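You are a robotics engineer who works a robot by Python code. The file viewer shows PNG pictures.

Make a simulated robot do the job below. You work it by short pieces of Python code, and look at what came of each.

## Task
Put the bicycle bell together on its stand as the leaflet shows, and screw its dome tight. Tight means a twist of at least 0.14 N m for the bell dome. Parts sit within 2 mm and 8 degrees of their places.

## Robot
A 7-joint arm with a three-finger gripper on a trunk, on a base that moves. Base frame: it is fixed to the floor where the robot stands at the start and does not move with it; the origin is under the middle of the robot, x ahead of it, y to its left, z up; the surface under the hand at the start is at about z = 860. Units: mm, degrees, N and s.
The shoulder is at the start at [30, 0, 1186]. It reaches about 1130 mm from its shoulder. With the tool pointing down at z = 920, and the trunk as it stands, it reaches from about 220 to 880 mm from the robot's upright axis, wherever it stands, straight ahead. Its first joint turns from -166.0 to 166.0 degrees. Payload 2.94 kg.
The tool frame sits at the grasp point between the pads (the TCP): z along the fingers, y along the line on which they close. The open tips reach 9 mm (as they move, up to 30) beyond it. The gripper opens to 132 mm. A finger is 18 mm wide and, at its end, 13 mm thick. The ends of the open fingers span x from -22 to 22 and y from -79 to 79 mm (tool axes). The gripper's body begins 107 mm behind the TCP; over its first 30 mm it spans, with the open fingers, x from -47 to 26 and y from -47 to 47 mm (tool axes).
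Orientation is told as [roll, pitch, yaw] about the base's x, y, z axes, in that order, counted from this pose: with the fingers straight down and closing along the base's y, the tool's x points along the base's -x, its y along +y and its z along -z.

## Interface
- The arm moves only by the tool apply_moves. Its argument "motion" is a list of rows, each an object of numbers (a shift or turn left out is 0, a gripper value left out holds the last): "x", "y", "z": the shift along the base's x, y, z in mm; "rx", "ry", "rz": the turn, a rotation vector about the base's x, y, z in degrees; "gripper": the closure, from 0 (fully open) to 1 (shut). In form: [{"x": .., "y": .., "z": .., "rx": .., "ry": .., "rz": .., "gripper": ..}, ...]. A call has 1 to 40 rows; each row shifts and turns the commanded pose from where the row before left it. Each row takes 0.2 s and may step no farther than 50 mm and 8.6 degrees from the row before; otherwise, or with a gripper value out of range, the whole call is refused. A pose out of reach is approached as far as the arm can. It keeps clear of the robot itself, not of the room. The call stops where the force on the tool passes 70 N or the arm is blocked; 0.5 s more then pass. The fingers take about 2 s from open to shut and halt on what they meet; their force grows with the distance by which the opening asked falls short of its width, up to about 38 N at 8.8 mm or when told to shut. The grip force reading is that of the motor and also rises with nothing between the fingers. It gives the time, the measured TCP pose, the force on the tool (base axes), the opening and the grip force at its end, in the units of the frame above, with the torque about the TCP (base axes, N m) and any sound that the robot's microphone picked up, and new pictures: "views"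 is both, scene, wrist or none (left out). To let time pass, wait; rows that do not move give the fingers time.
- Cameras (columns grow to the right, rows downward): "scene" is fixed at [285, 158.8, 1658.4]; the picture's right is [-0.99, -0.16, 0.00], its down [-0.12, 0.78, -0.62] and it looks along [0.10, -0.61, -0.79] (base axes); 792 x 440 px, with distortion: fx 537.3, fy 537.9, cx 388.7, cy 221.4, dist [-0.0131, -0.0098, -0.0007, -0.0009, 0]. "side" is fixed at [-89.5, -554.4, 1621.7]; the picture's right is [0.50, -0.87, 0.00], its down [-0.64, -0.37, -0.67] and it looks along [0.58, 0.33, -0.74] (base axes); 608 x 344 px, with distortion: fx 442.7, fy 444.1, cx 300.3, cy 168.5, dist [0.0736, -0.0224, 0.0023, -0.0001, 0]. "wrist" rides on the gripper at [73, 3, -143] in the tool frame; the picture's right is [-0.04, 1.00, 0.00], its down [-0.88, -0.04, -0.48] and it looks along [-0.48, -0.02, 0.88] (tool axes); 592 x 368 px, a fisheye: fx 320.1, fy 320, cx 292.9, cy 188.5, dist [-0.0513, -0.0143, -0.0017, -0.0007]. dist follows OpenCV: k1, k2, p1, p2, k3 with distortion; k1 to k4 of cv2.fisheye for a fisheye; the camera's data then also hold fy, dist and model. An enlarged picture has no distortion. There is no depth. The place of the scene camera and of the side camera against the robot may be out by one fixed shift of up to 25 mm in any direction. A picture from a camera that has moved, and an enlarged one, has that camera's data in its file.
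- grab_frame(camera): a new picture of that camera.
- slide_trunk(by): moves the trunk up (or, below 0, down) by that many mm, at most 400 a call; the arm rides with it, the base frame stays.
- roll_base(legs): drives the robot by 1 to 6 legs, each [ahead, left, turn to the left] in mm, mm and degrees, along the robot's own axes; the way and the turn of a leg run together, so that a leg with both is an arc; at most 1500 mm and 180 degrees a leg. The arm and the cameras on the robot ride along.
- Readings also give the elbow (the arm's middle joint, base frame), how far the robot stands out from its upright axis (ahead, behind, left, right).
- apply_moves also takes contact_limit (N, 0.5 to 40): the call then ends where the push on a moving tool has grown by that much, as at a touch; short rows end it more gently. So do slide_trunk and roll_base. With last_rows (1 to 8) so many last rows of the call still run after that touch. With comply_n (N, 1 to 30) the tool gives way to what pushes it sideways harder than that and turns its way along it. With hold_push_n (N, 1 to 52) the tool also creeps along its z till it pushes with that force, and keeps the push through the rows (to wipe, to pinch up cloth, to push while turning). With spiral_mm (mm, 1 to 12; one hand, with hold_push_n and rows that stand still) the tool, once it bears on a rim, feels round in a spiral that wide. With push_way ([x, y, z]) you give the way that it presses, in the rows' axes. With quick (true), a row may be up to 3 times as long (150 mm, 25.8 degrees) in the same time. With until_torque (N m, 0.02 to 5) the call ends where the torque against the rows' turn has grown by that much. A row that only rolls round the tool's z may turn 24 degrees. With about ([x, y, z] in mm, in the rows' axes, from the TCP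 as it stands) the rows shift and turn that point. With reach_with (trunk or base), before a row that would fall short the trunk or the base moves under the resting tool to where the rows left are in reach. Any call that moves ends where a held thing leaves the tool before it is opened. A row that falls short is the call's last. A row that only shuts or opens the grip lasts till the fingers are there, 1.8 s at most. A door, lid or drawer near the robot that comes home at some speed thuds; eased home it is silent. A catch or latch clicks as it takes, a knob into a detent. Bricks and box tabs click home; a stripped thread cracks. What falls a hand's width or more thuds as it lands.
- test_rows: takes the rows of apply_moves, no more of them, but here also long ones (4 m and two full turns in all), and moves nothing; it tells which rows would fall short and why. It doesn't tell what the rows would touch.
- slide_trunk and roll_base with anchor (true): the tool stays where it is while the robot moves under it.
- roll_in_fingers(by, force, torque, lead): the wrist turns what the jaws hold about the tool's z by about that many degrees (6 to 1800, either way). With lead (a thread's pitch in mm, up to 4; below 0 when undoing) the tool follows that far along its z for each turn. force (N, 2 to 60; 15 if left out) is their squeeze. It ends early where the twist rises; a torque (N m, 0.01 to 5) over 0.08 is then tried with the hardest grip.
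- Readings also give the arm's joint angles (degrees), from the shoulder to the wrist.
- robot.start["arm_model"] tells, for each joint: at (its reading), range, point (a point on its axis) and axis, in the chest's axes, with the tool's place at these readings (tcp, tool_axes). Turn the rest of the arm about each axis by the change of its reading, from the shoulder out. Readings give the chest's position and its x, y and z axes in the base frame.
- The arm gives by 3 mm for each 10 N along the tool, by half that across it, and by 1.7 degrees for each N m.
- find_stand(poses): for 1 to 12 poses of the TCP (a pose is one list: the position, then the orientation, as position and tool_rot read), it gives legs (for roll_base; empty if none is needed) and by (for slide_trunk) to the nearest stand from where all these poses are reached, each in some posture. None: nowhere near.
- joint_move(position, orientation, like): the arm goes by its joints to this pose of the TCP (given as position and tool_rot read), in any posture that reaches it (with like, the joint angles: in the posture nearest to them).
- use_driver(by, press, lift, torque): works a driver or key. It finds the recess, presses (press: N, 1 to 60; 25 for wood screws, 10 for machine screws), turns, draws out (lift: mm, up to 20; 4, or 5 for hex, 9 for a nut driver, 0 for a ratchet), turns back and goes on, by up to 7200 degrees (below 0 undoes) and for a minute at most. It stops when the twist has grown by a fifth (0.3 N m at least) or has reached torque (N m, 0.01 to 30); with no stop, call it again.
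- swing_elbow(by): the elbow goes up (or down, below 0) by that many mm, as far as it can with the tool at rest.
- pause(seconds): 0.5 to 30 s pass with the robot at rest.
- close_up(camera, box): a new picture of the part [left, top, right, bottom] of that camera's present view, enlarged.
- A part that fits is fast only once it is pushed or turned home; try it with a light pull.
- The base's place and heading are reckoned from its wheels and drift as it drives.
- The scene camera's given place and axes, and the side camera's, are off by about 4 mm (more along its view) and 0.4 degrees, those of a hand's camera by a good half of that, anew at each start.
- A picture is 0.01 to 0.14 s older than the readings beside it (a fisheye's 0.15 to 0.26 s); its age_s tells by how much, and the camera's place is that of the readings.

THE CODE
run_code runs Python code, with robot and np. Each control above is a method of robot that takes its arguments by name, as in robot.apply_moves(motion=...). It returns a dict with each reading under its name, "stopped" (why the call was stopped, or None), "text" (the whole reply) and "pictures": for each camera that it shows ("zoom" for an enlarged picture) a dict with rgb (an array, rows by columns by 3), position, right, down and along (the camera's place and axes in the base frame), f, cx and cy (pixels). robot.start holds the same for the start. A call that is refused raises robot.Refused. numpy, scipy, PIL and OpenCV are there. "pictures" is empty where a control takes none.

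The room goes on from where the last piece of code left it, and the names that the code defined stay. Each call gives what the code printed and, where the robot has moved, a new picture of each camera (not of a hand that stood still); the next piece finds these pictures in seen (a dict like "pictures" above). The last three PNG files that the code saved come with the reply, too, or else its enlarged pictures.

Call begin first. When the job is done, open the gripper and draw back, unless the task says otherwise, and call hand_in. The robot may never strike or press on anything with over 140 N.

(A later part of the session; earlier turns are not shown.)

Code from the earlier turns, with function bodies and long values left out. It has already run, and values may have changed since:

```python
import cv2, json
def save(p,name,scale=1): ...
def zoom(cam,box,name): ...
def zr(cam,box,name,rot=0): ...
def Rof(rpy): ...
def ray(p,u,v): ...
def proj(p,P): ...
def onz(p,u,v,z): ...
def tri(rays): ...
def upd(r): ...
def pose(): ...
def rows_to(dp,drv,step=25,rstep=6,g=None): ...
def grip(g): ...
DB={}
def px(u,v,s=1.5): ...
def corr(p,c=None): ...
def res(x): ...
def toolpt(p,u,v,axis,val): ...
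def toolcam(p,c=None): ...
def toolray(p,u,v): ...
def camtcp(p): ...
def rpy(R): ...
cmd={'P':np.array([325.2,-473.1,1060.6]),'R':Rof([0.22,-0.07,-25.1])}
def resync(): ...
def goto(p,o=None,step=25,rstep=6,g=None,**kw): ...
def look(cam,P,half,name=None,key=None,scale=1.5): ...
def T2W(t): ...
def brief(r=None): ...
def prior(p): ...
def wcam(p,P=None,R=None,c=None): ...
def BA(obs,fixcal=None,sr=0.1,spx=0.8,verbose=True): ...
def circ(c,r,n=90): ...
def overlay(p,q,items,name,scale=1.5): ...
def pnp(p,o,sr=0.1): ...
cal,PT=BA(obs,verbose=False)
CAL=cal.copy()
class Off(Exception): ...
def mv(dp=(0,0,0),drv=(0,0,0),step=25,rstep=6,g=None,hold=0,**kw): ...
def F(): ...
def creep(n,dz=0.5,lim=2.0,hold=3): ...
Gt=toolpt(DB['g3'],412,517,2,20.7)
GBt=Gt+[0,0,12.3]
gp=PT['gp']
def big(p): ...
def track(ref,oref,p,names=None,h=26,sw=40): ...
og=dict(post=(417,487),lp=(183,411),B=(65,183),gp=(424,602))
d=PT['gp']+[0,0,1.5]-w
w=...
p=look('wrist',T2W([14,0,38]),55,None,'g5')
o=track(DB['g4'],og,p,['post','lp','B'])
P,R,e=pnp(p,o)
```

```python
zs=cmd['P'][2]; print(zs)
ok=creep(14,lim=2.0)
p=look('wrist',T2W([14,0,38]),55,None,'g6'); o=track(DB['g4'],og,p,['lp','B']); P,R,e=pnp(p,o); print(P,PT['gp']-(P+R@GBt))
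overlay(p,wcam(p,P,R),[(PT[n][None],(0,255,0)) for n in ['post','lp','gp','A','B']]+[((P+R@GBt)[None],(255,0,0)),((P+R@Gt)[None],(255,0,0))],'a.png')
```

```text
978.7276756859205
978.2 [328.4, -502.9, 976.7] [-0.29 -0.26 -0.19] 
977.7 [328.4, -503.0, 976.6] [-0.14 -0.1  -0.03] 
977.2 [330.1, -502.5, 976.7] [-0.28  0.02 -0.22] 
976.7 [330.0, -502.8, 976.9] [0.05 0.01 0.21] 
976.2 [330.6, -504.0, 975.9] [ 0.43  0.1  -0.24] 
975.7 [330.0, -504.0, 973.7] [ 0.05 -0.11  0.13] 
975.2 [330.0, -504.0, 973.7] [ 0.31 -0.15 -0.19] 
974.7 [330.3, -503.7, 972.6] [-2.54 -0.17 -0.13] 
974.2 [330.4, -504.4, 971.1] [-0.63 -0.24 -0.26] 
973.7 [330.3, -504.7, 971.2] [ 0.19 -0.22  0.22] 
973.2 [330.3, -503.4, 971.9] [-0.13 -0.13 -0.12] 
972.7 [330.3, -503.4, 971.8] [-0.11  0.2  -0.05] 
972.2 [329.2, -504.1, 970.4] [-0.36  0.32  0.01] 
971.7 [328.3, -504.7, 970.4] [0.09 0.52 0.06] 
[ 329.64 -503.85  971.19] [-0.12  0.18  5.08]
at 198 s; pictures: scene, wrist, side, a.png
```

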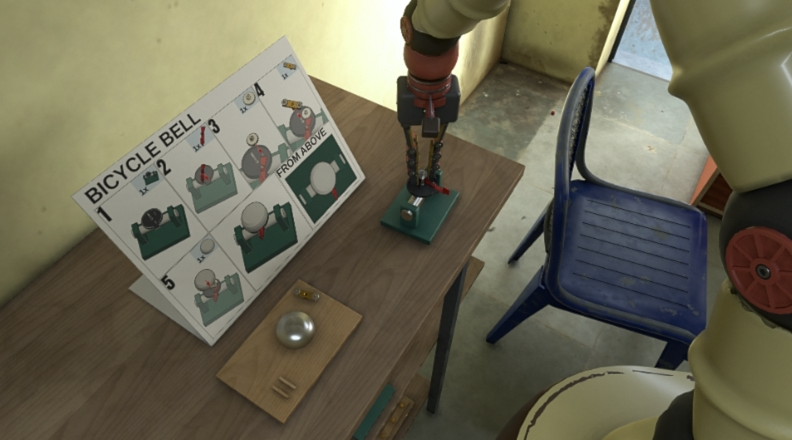

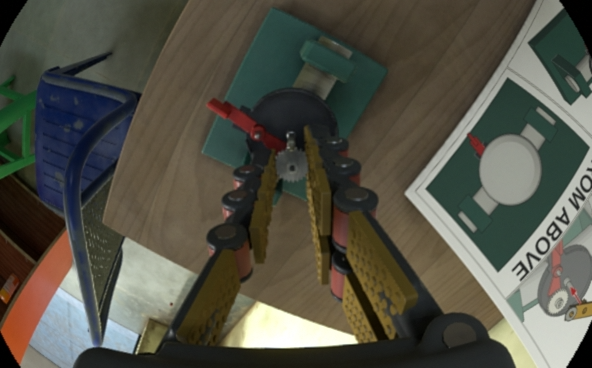

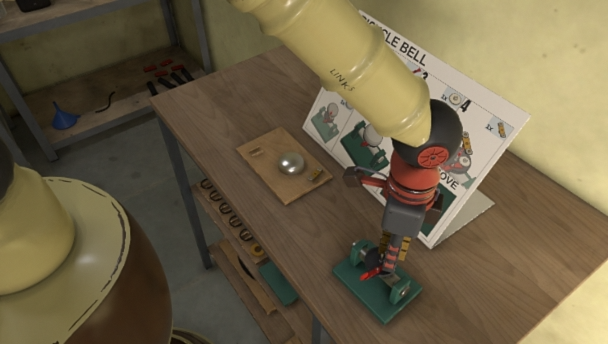

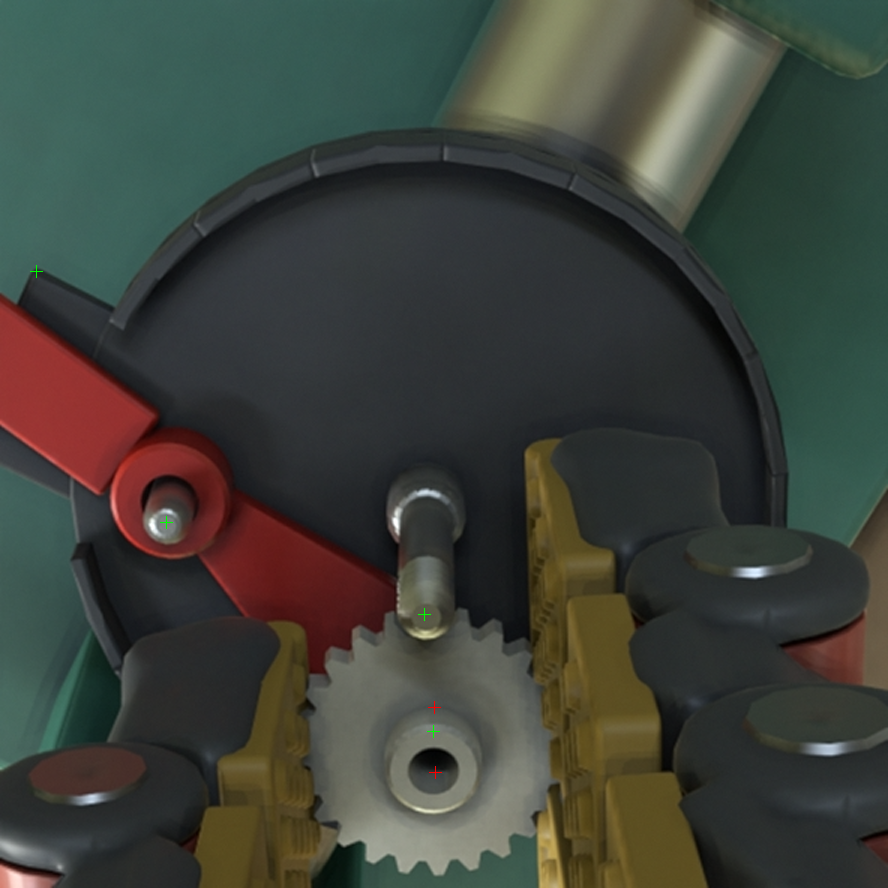

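```python
ok=creep(16,lim=2.0)
p=look('wrist',T2W([14,0,38]),55,None,'g7'); o=track(DB['g4'],og,p,['lp','B']); P,R,e=pnp(p,o); print(P,P+R@GBt)
overlay(p,wcam(p,P,R),[(PT[n][None],(0,255,0)) for n in ['post','lp','gp','A','B']]+[((P+R@GBt)[None],(255,0,0)),((P+R@Gt)[None],(255,0,0))],'a.png')
look('scene',PT['gp'],20,'b.png')
```

```text
971.2 [330.3, -501.9, 969.0] [0.3  0.2  0.64] 
970.7 [330.3, -502.0, 969.0] [0.38 0.25 0.47] 
970.2 [329.4, -504.3, 968.8] [0.61 0.3  0.49] 
969.7 [329.4, -504.3, 968.8] [0.66 0.42 0.33] 
969.2 [329.7, -504.0, 967.5] [-0.08  0.72  0.23] 
968.7 [329.5, -504.7, 967.6] [0.48 0.67 0.41] 
968.2 [329.5, -504.7, 967.6] [0.51 0.63 0.27] 
967.7 [329.8, -504.1, 966.4] [0.49 0.   0.42] 
967.2 [329.8, -504.1, 966.4] [0.25 0.75 0.36] 
966.7 [329.8, -504.1, 966.4] [0.19 0.63 0.19] 
966.2 [329.5, -504.0, 965.9] [ 0.25 -0.9  -0.04] 
965.7 [329.6, -503.9, 965.9] [-0.11 -1.45  0.53] 
965.2 [329.5, -504.0, 965.4] [ 0.17 -0.41  1.18] 
964.7 [329.5, -504.0, 965.4] [0.26 0.   2.49] 
limit
lost B 0.646233856678009
[ 329.24 -503.59  964.8 ] [ 330.07 -503.94  931.8 ]
at 212 s; pictures: scene, wrist, side, a.png, b.png
```

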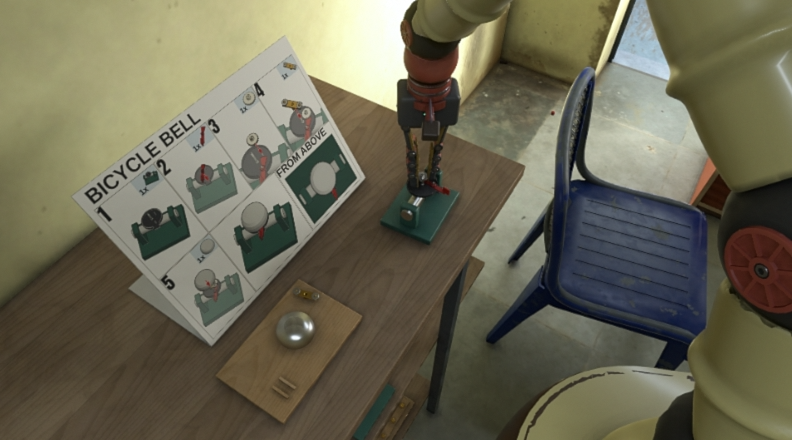

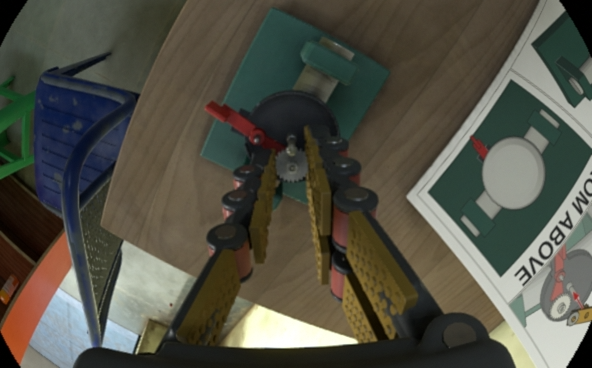

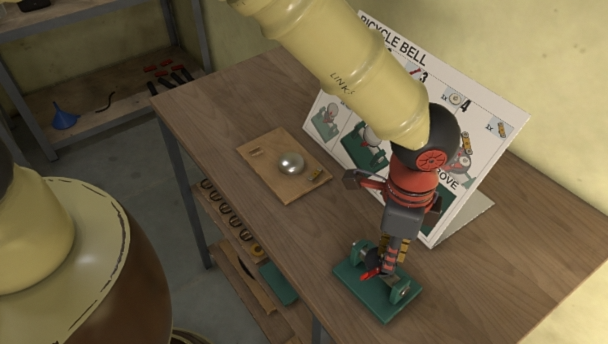

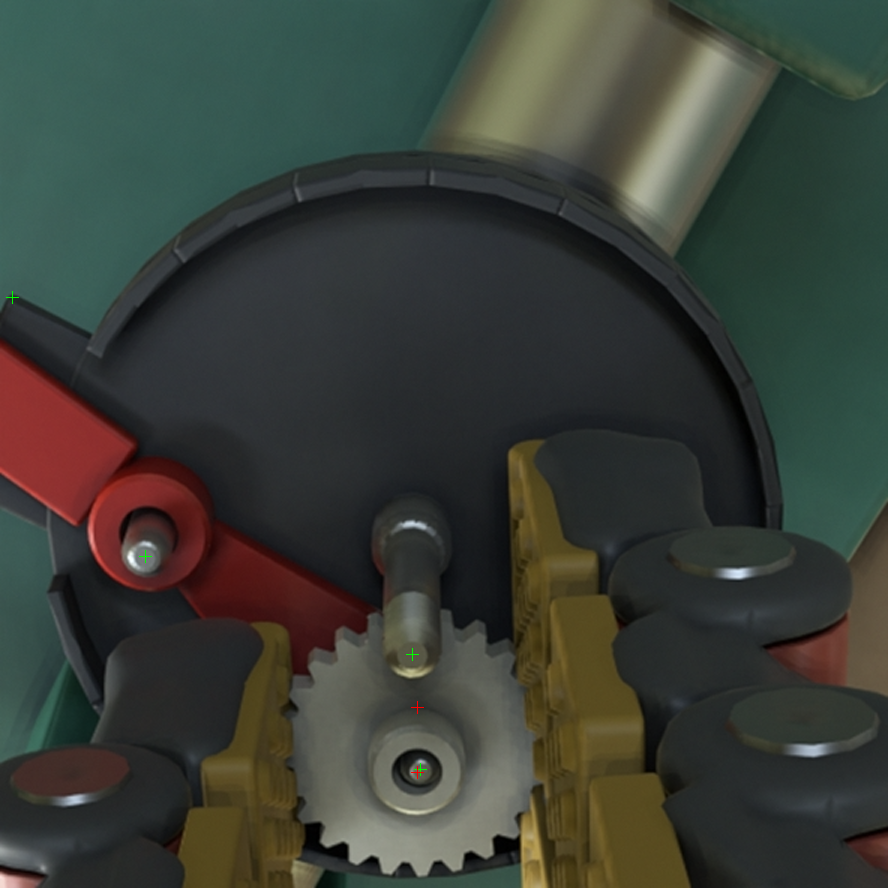

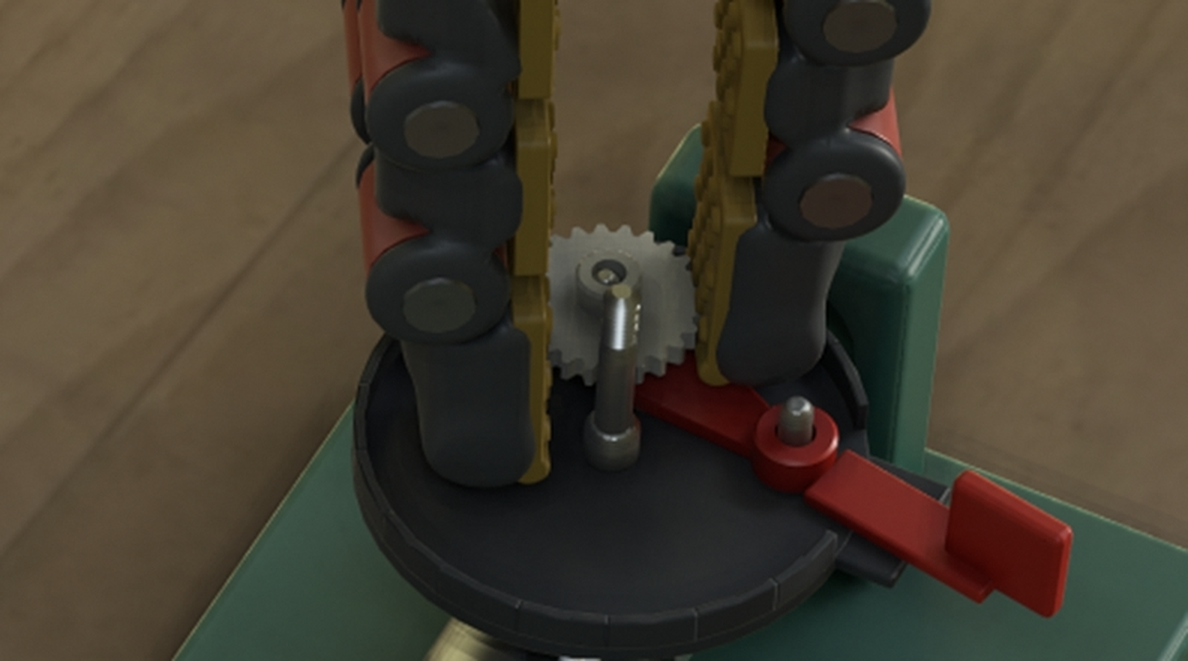

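```python
mv((0,0,1.3),hold=1); grip(0.81); mv(hold=2); brief()
mv((0,0,14),step=3); mv((0,0,25),step=10); mv(hold=2); brief()
p=look('wrist',[322,-495,938],55,'a.png','g8')
look('scene',PT['gp'],20,'b.png'); look('side',PT['gp'],20,'c.png')
```

```text
t 213.9 cmd [ 330.65 -502.35  966.03] [ -0.   -0.3 -79.5] pos [329.2, -504.5, 966.0] [0.0, -0.2, -79.4] F [-1.5, -1.0, 1.8] T [-0.03, 0.03, -0.02] w 24.9 ff 0.0 stop None 
t 217.2 cmd [ 330.65 -502.35 1005.03] [ -0.   -0.3 -79.5] pos [329.1, -504.0, 1002.7] [0.0, -0.2, -79.4] F [0.4, 0.5, 0.6] T [-0.01, -0.01, 0.0] w 24.9 ff 0.1 stop None
at 217 s; pictures: scene, wrist, side, a.png, b.png, c.png
```

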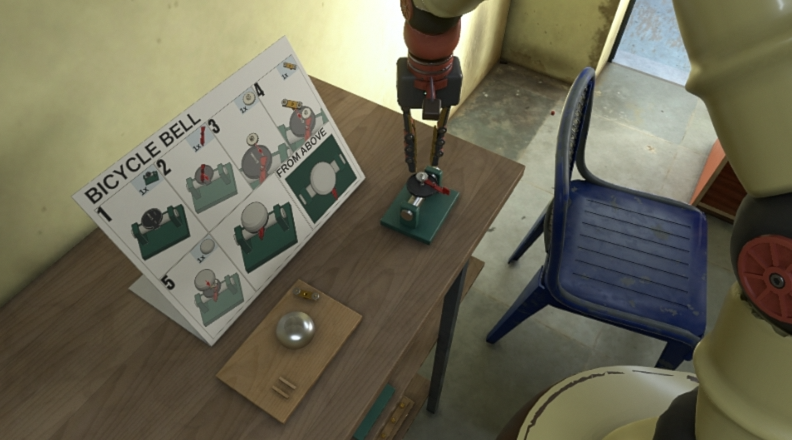

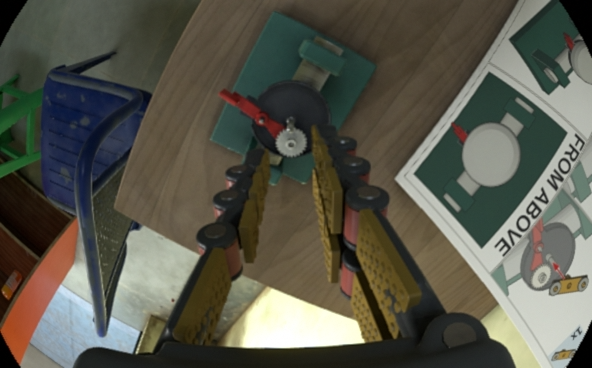

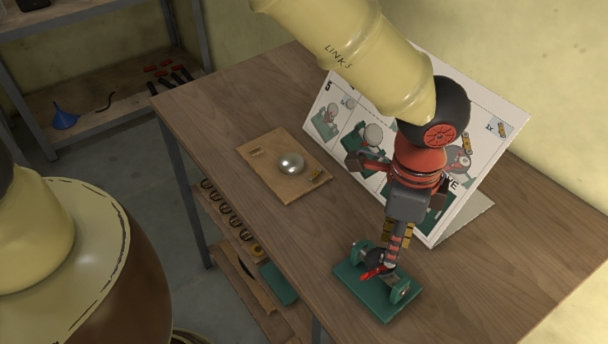

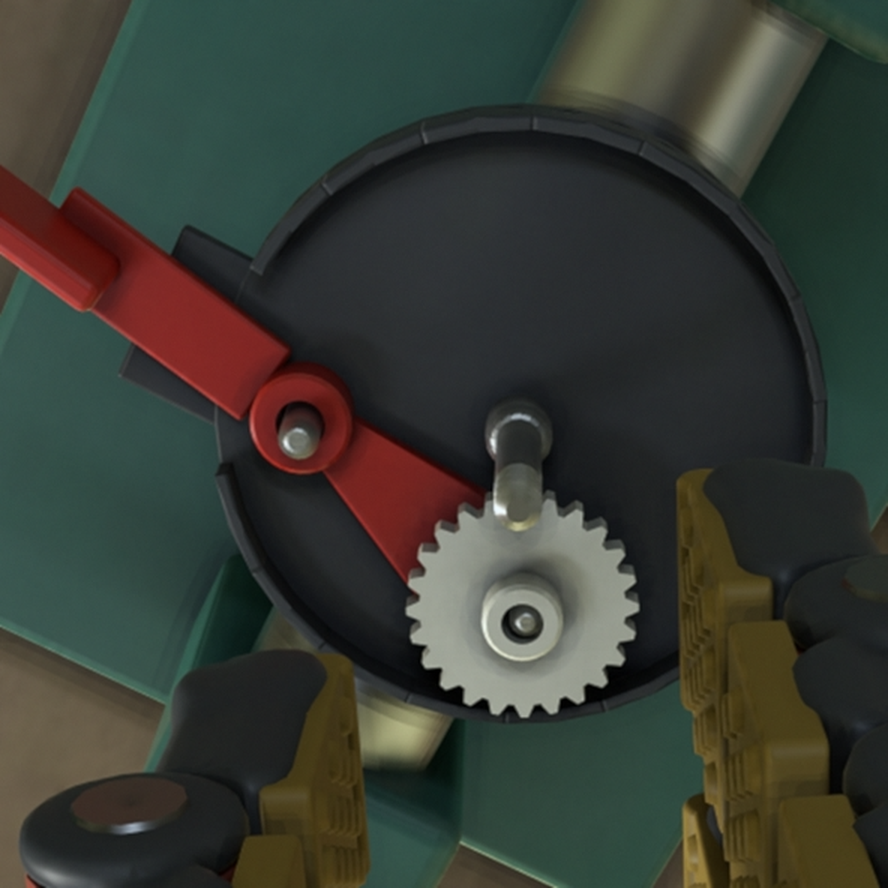

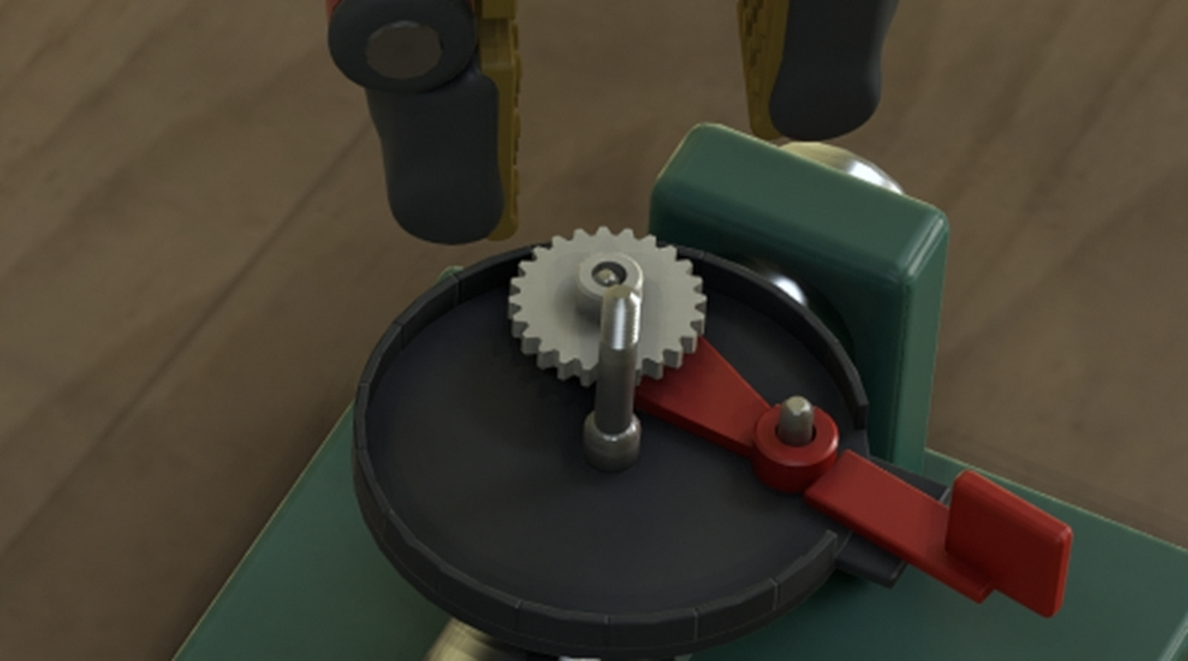

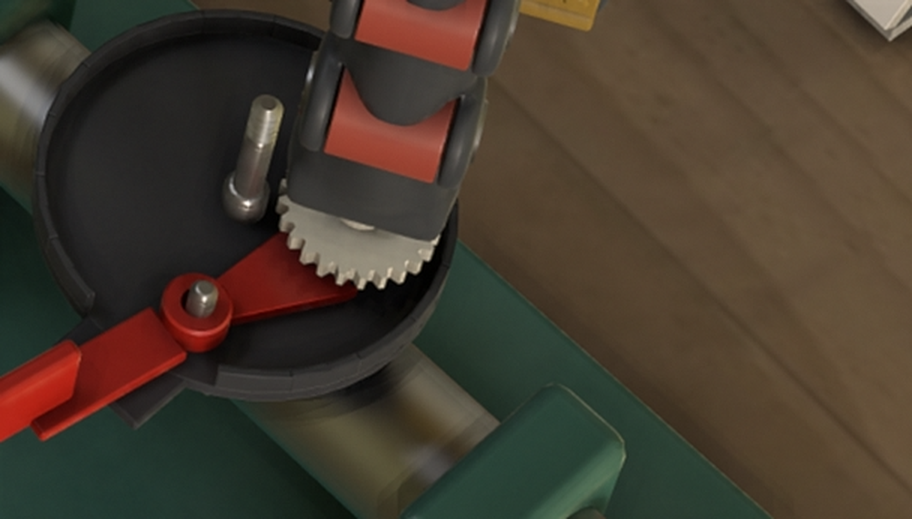

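```python
mv((0,0,30),step=15)
goto([470,-290,1035],[0,-0.3,-25],g=0.0,step=30); 
goto([480,-280,945],step=15); mv(hold=2); brief()
S0=np.array([487,-283,878.])
look('wrist',S0,45,'a.png','k0')
r=robot.close_up(camera='side',box=[405,100,525,195]); DB['p4']=r['pictures']['zoom']; save(DB['p4'],'b.png',1.5)
r=robot.close_up(camera='scene',box=[240,45,345,165]); DB['p4s']=r['pictures']['zoom']; save(DB['p4s'],'c.png',1.5)
```

```text
t 224.3 cmd [ 480. -280.  945.] [  0.   -0.3 -25. ] pos [479.1, -282.1, 942.8] [0.0, -0.1, -25.1] F [-0.2, 0.5, 0.0] T [-0.02, 0.02, -0.01] w 132.1 ff 0.0 stop None
at 224 s; pictures: scene, wrist, side, a.png, b.png, c.png
```

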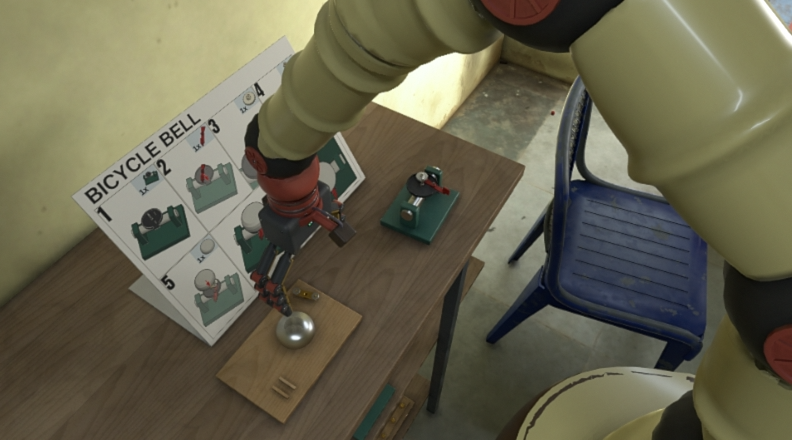

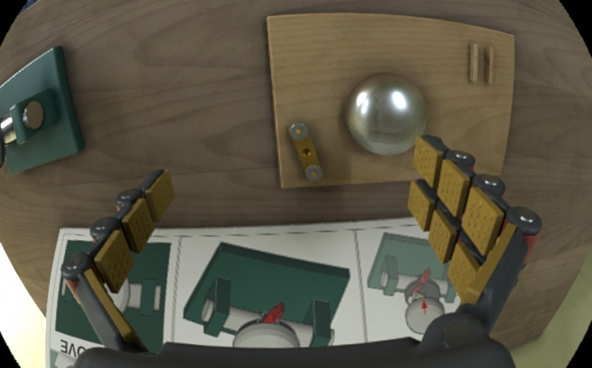

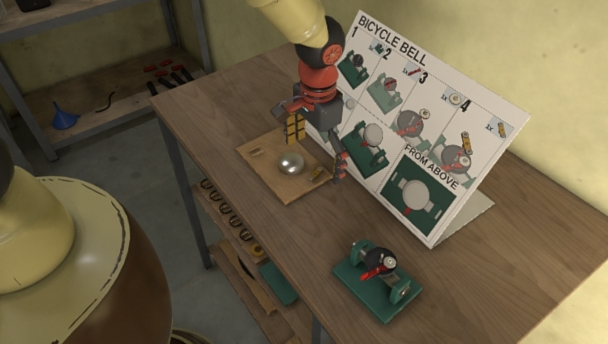

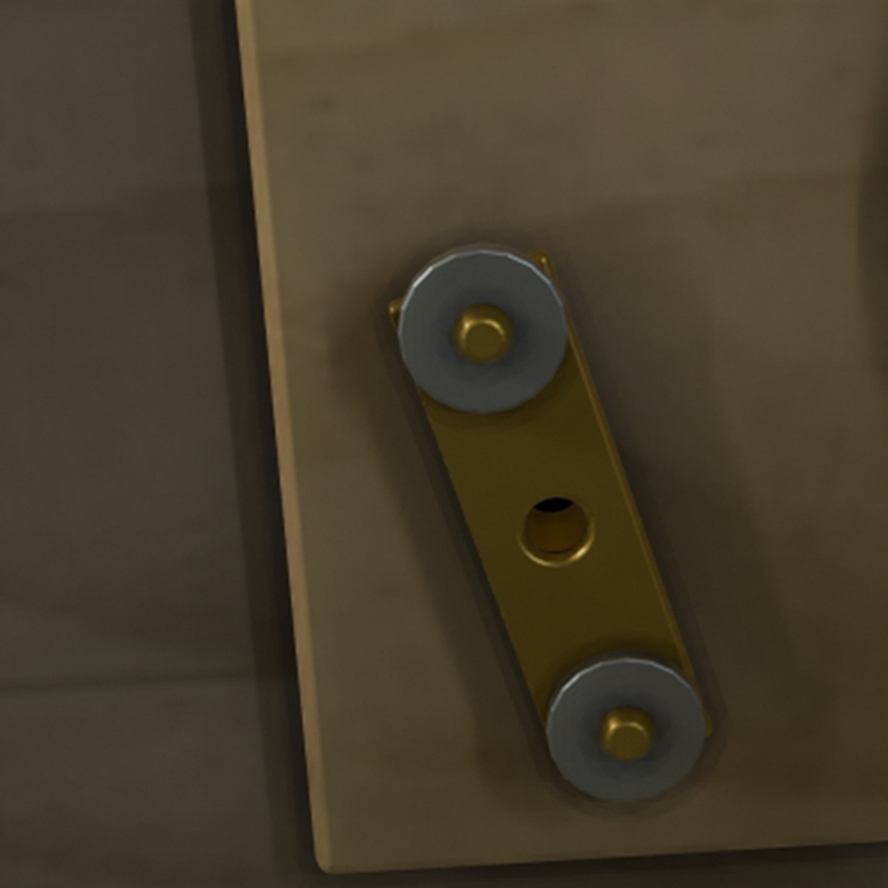

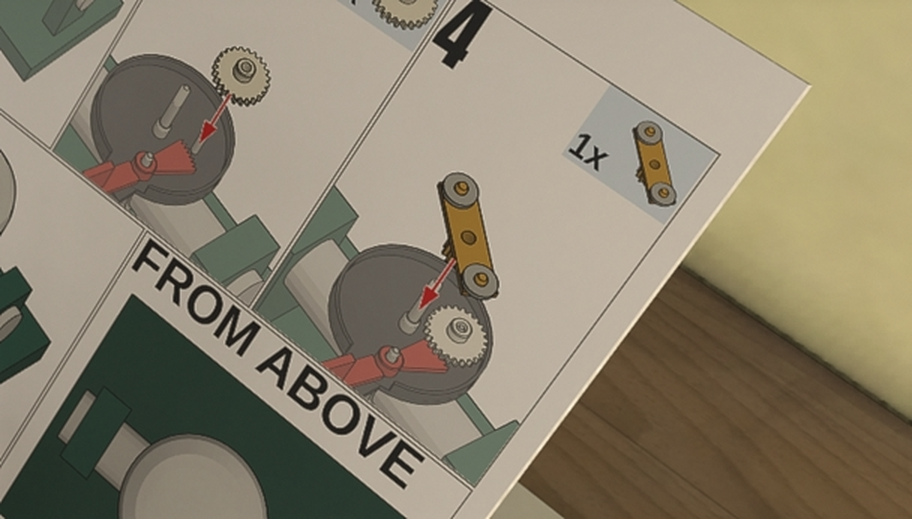

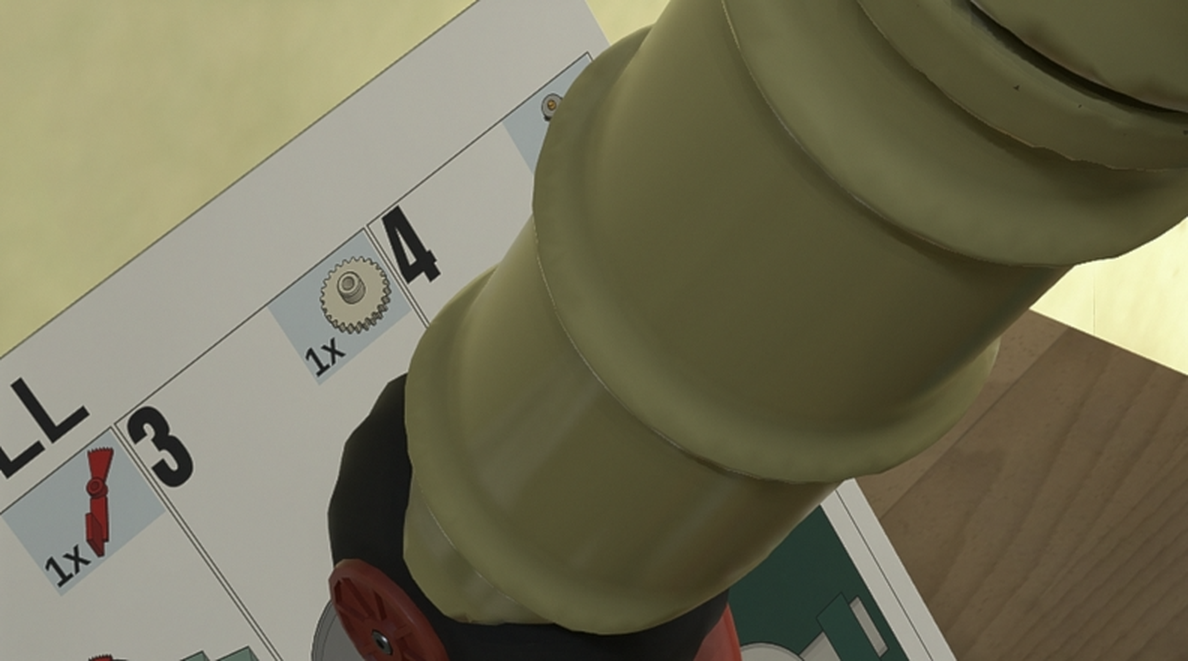

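```python
r=robot.close_up(camera='side',box=[428,122,496,182]); p4=r['pictures']['zoom']
TL=np.array([746.71,-218.26,1147.6]);TR=np.array([577.52,-603.45,1142.42]);BL=np.array([618.27,-164.05,868.85]);BR=np.array([440.46,-546.48,880.36])
ex=(TR-TL)+(BR-BL); ex[2]=0; ex/=np.linalg.norm(ex); ey=(BL-TL)+(BR-TR); ey-=ex*(ey@ex); ey/=np.linalg.norm(ey); nn=np.cross(ex,ey); O=(TL+TR+BL+BR)/4
o_,d_=ray(p4,p4['rgb'].shape[1]/2,p4['rgb'].shape[0]/2); c=o_+d_*((O-o_)@nn)/(d_@nn)
sc=8; gx,gy=np.meshgrid(np.arange(900),np.arange(900)); W=c+((gx-450)/sc)[...,None]*ex+((gy-450)/sc)[...,None]*ey
uv=proj(p4,W.reshape(-1,3)).reshape(900,900,2).astype(np.float32)
save(cv2.remap(np.ascontiguousarray(p4['rgb']).astype(np.uint8),uv[...,0],uv[...,1],cv2.INTER_CUBIC),'a.png')
S0=onz(wcam(DB['k0']),*px(555,531),878); print(S0)
goto([465,-265,940],[0,-0.3,-85],rstep=8); mv(hold=2); brief(); look('wrist',S0,45,'b.png','k1')
goto([455,-320,940],[0,-0.3,50],rstep=8); mv(hold=2); brief(); look('wrist',S0,45,'c.png','k2')
```

```text
[ 492.99 -275.61  878.  ]
t 227.1 cmd [ 465. -265.  940.] [  0.   -0.3 -85. ] pos [462.7, -266.9, 938.3] [-0.1, -0.1, -85.0] F [-0.3, 0.8, -0.1] T [0.01, 0.0, 0.01] w 132.1 ff 0.0 stop None 
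t 231.6 cmd [ 455. -320.  940.] [ 0.  -0.3 50. ] pos [453.1, -320.0, 939.2] [0.3, -0.2, 50.0] F [1.1, 0.5, 0.0] T [0.02, -0.03, 0.03] w 132.1 ff 0.1 stop None
at 232 s; pictures: scene, wrist, side, a.png, b.png, c.png
```

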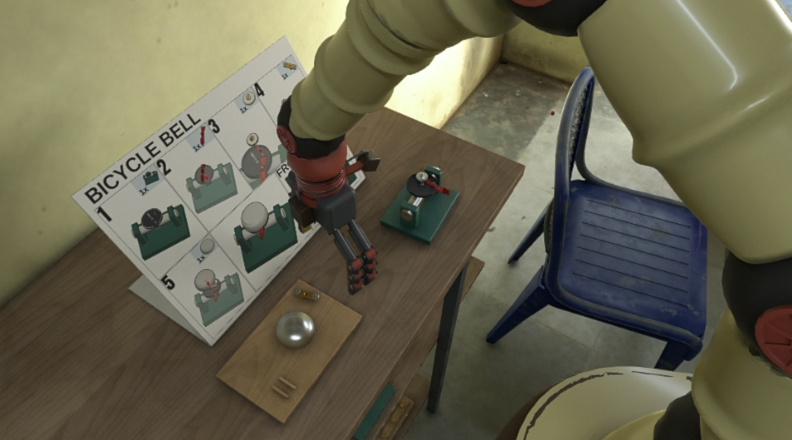

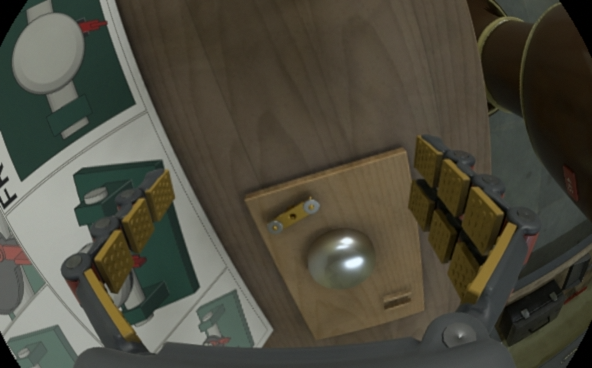

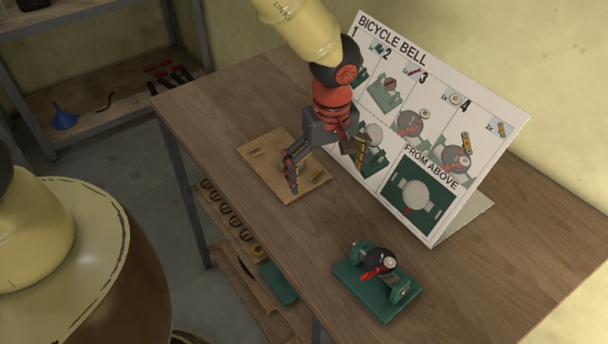

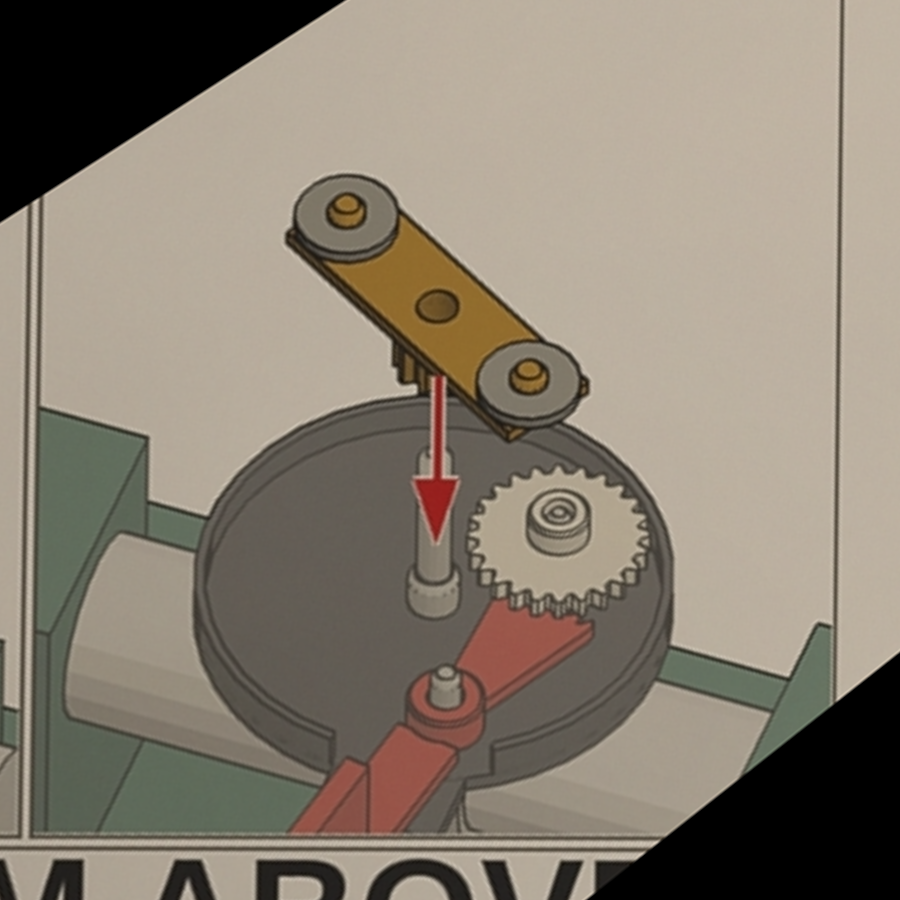

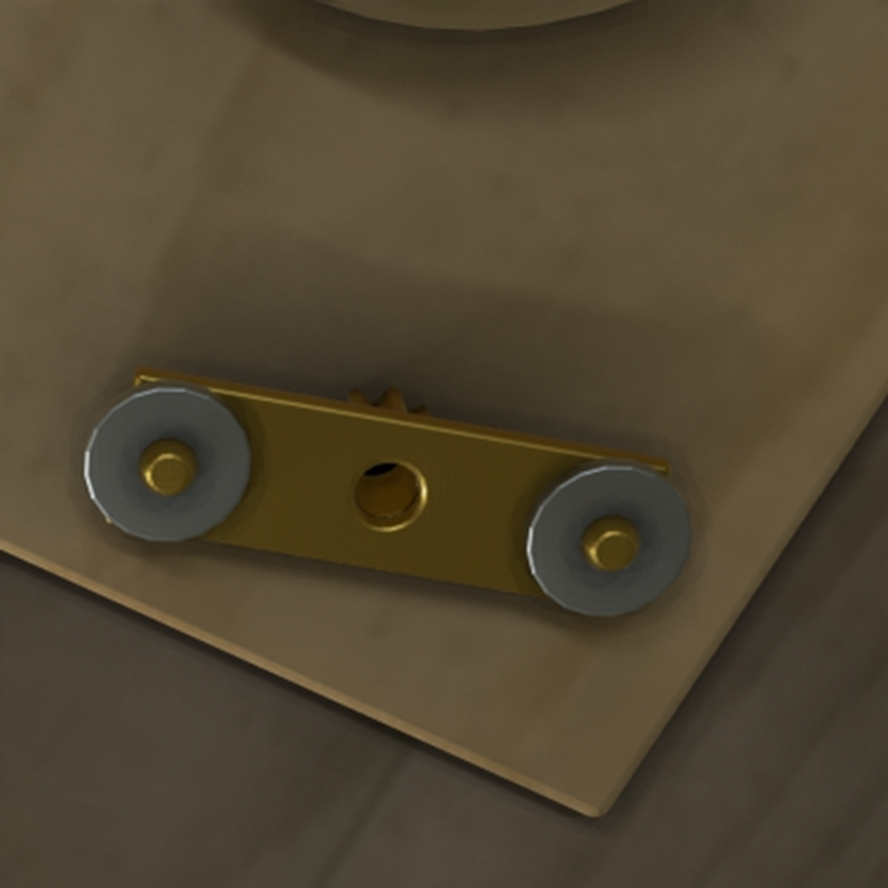

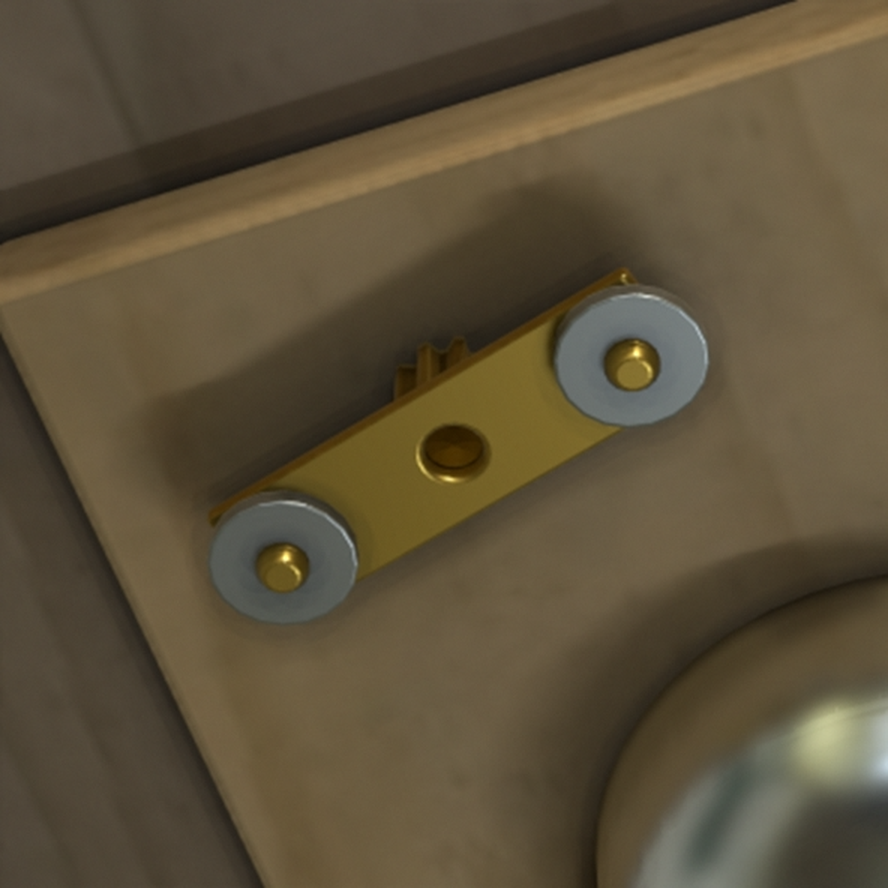

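```python
ok_={'k0':dict(ra=(482,339),rb=(628,739),kh=(556,530),tc2=(322,870),c1=(545,262),c2=(393,311)),
'k1':dict(ra=(169,471),rb=(613,549),kh=(390,495),tc2=(599,817),c1=(140,378)),
'k2':dict(ra=(632,371),rb=(283,574),kh=(453,454),c2=(626,276))}
_,KP=BA(ok_,fixcal=CAL); PT.update(KP)
dv=KP['rb']-KP['ra']; print(np.linalg.norm(dv),np.degrees(np.arctan2(dv[1],dv[0])))
P,R,e=pnp(DB['k2'],ok_['k2']); q=wcam(DB['k2'],P,R)
zt=KP['kh'][2]
u=dv/np.linalg.norm(dv); u[2]=0; n=np.array([-u[1],u[0],0]); c=KP['kh']
def rect(z,a=18,b=5.5): return np.array([c+u*i*a+n*j*b+[0,0,z-c[2]] for i,j in [(1,1),(1,-1),(-1,-1),(-1,1),(1,1)]])
overlay(DB['k2'],q,[(rect(zt),(255,0,0)),(rect(zt-1.6),(0,255,0)),(circ([*c[:2],868],4.6),(0,255,255)),(circ([*KP['ra'][:2],zt+2],5.8),(255,0,255)),(circ(c,2.5),(255,0,255))],'a.png')
look('scene',c,18,'b.png'); look('side',c,16,'c.png')
```

```text
cal [0. 0. 0. 0. 0. 0.] [2.   2.   2.   0.25 0.25 0.25] cost 6.479919633604103 12
k0 [-0.35  0.25  0.21  0.   -0.01 -0.03] [-0.2  -0.69 -0.43]
k1 [ 0.37 -0.28 -0.06  0.    0.01  0.02] [-0.72 -1.07 -0.49]
k2 [-0.02  0.03 -0.16 -0.01  0.02  0.02] [-1.5   0.05 -0.43]
c1 [ 473.88 -266.78  878.98] [0.27 0.25 0.72]
c2 [ 472.33 -278.12  877.79] [0.26 0.24 0.64]
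kh [ 492.77 -275.3   878.12] [0.29 0.23 0.62]
ra [ 476.25 -273.    881.05] [0.26 0.23 0.6 ]
rb [ 509.09 -277.6   881.24] [0.32 0.24 0.61]
tc2 [ 514.27 -307.04  867.95] [0.39 0.35 0.85]
33.15933789331801 -7.970616019358692
at 232 s; pictures: a.png, b.png, c.png
```

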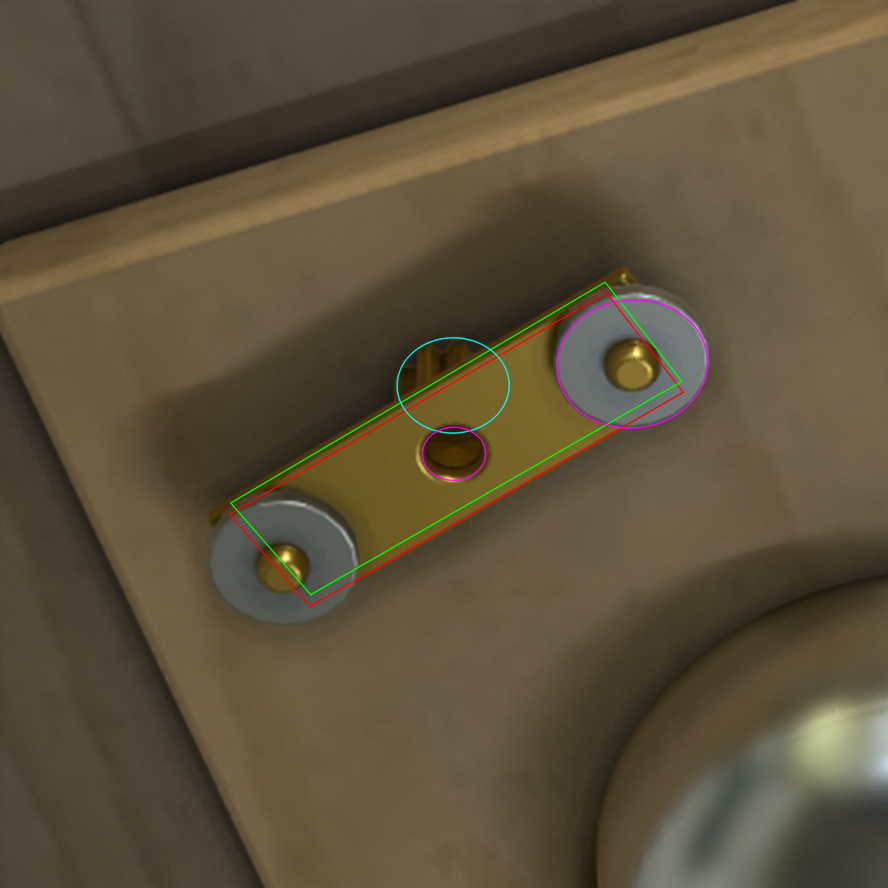

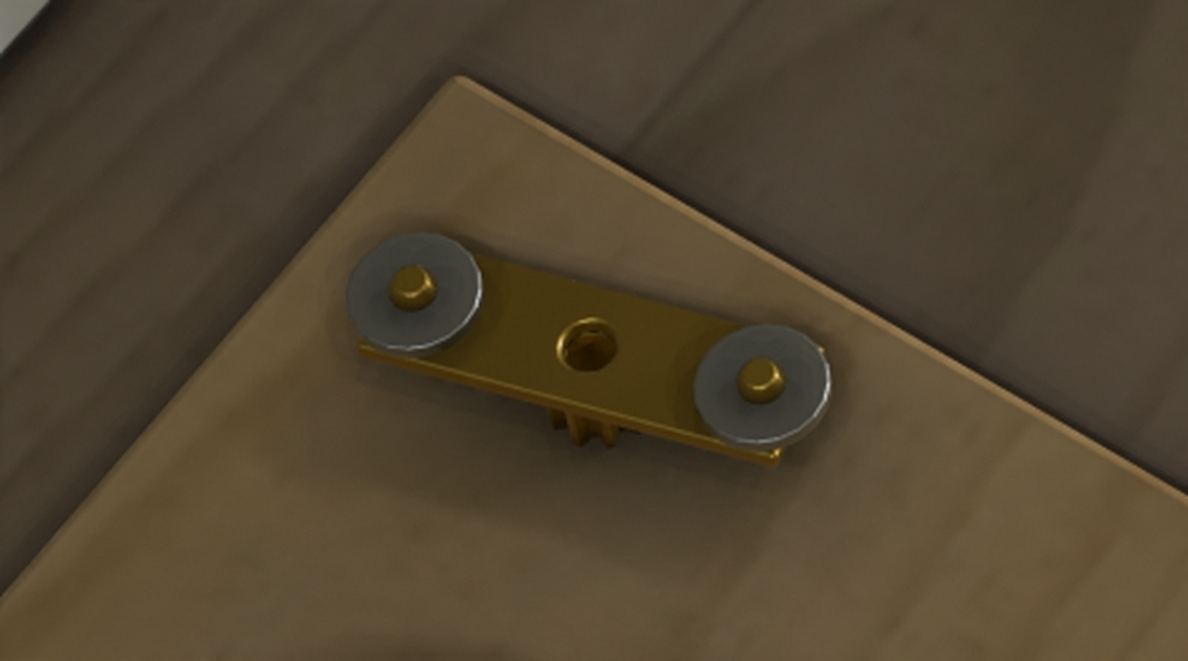

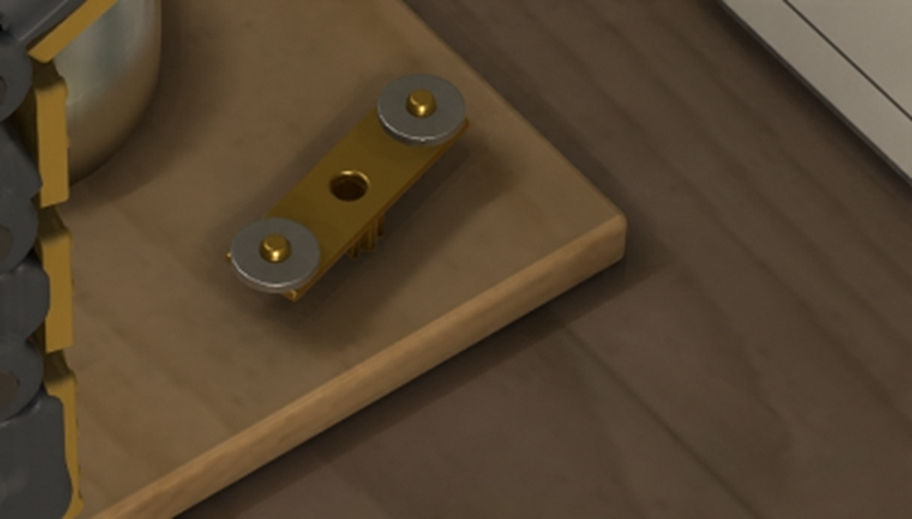

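```python
K=PT['kh']
goto([480,-290,960],[0,-0.3,-8],rstep=8); grip(0.835)
goto([K[0]+0.5,K[1]+1,925],step=10); mv(hold=2); brief()
p=look('wrist',T2W([0,0,46]),50,'a.png','k3')
overlay(p,wcam(p),[(PT[n][None],(0,255,0)) for n in ['ra','rb','kh']],'a.png')
```

```text
t 238.0 cmd [ 493.27 -274.3   925.  ] [ 0.  -0.3 -8. ] pos [490.3, -273.5, 924.6] [0.1, 0.2, -8.0] F [-0.2, -0.1, 0.3] T [0.0, 0.04, 0.0] w 21.2 ff 0.1 stop None
at 238 s; pictures: scene, wrist, side, a.png
```

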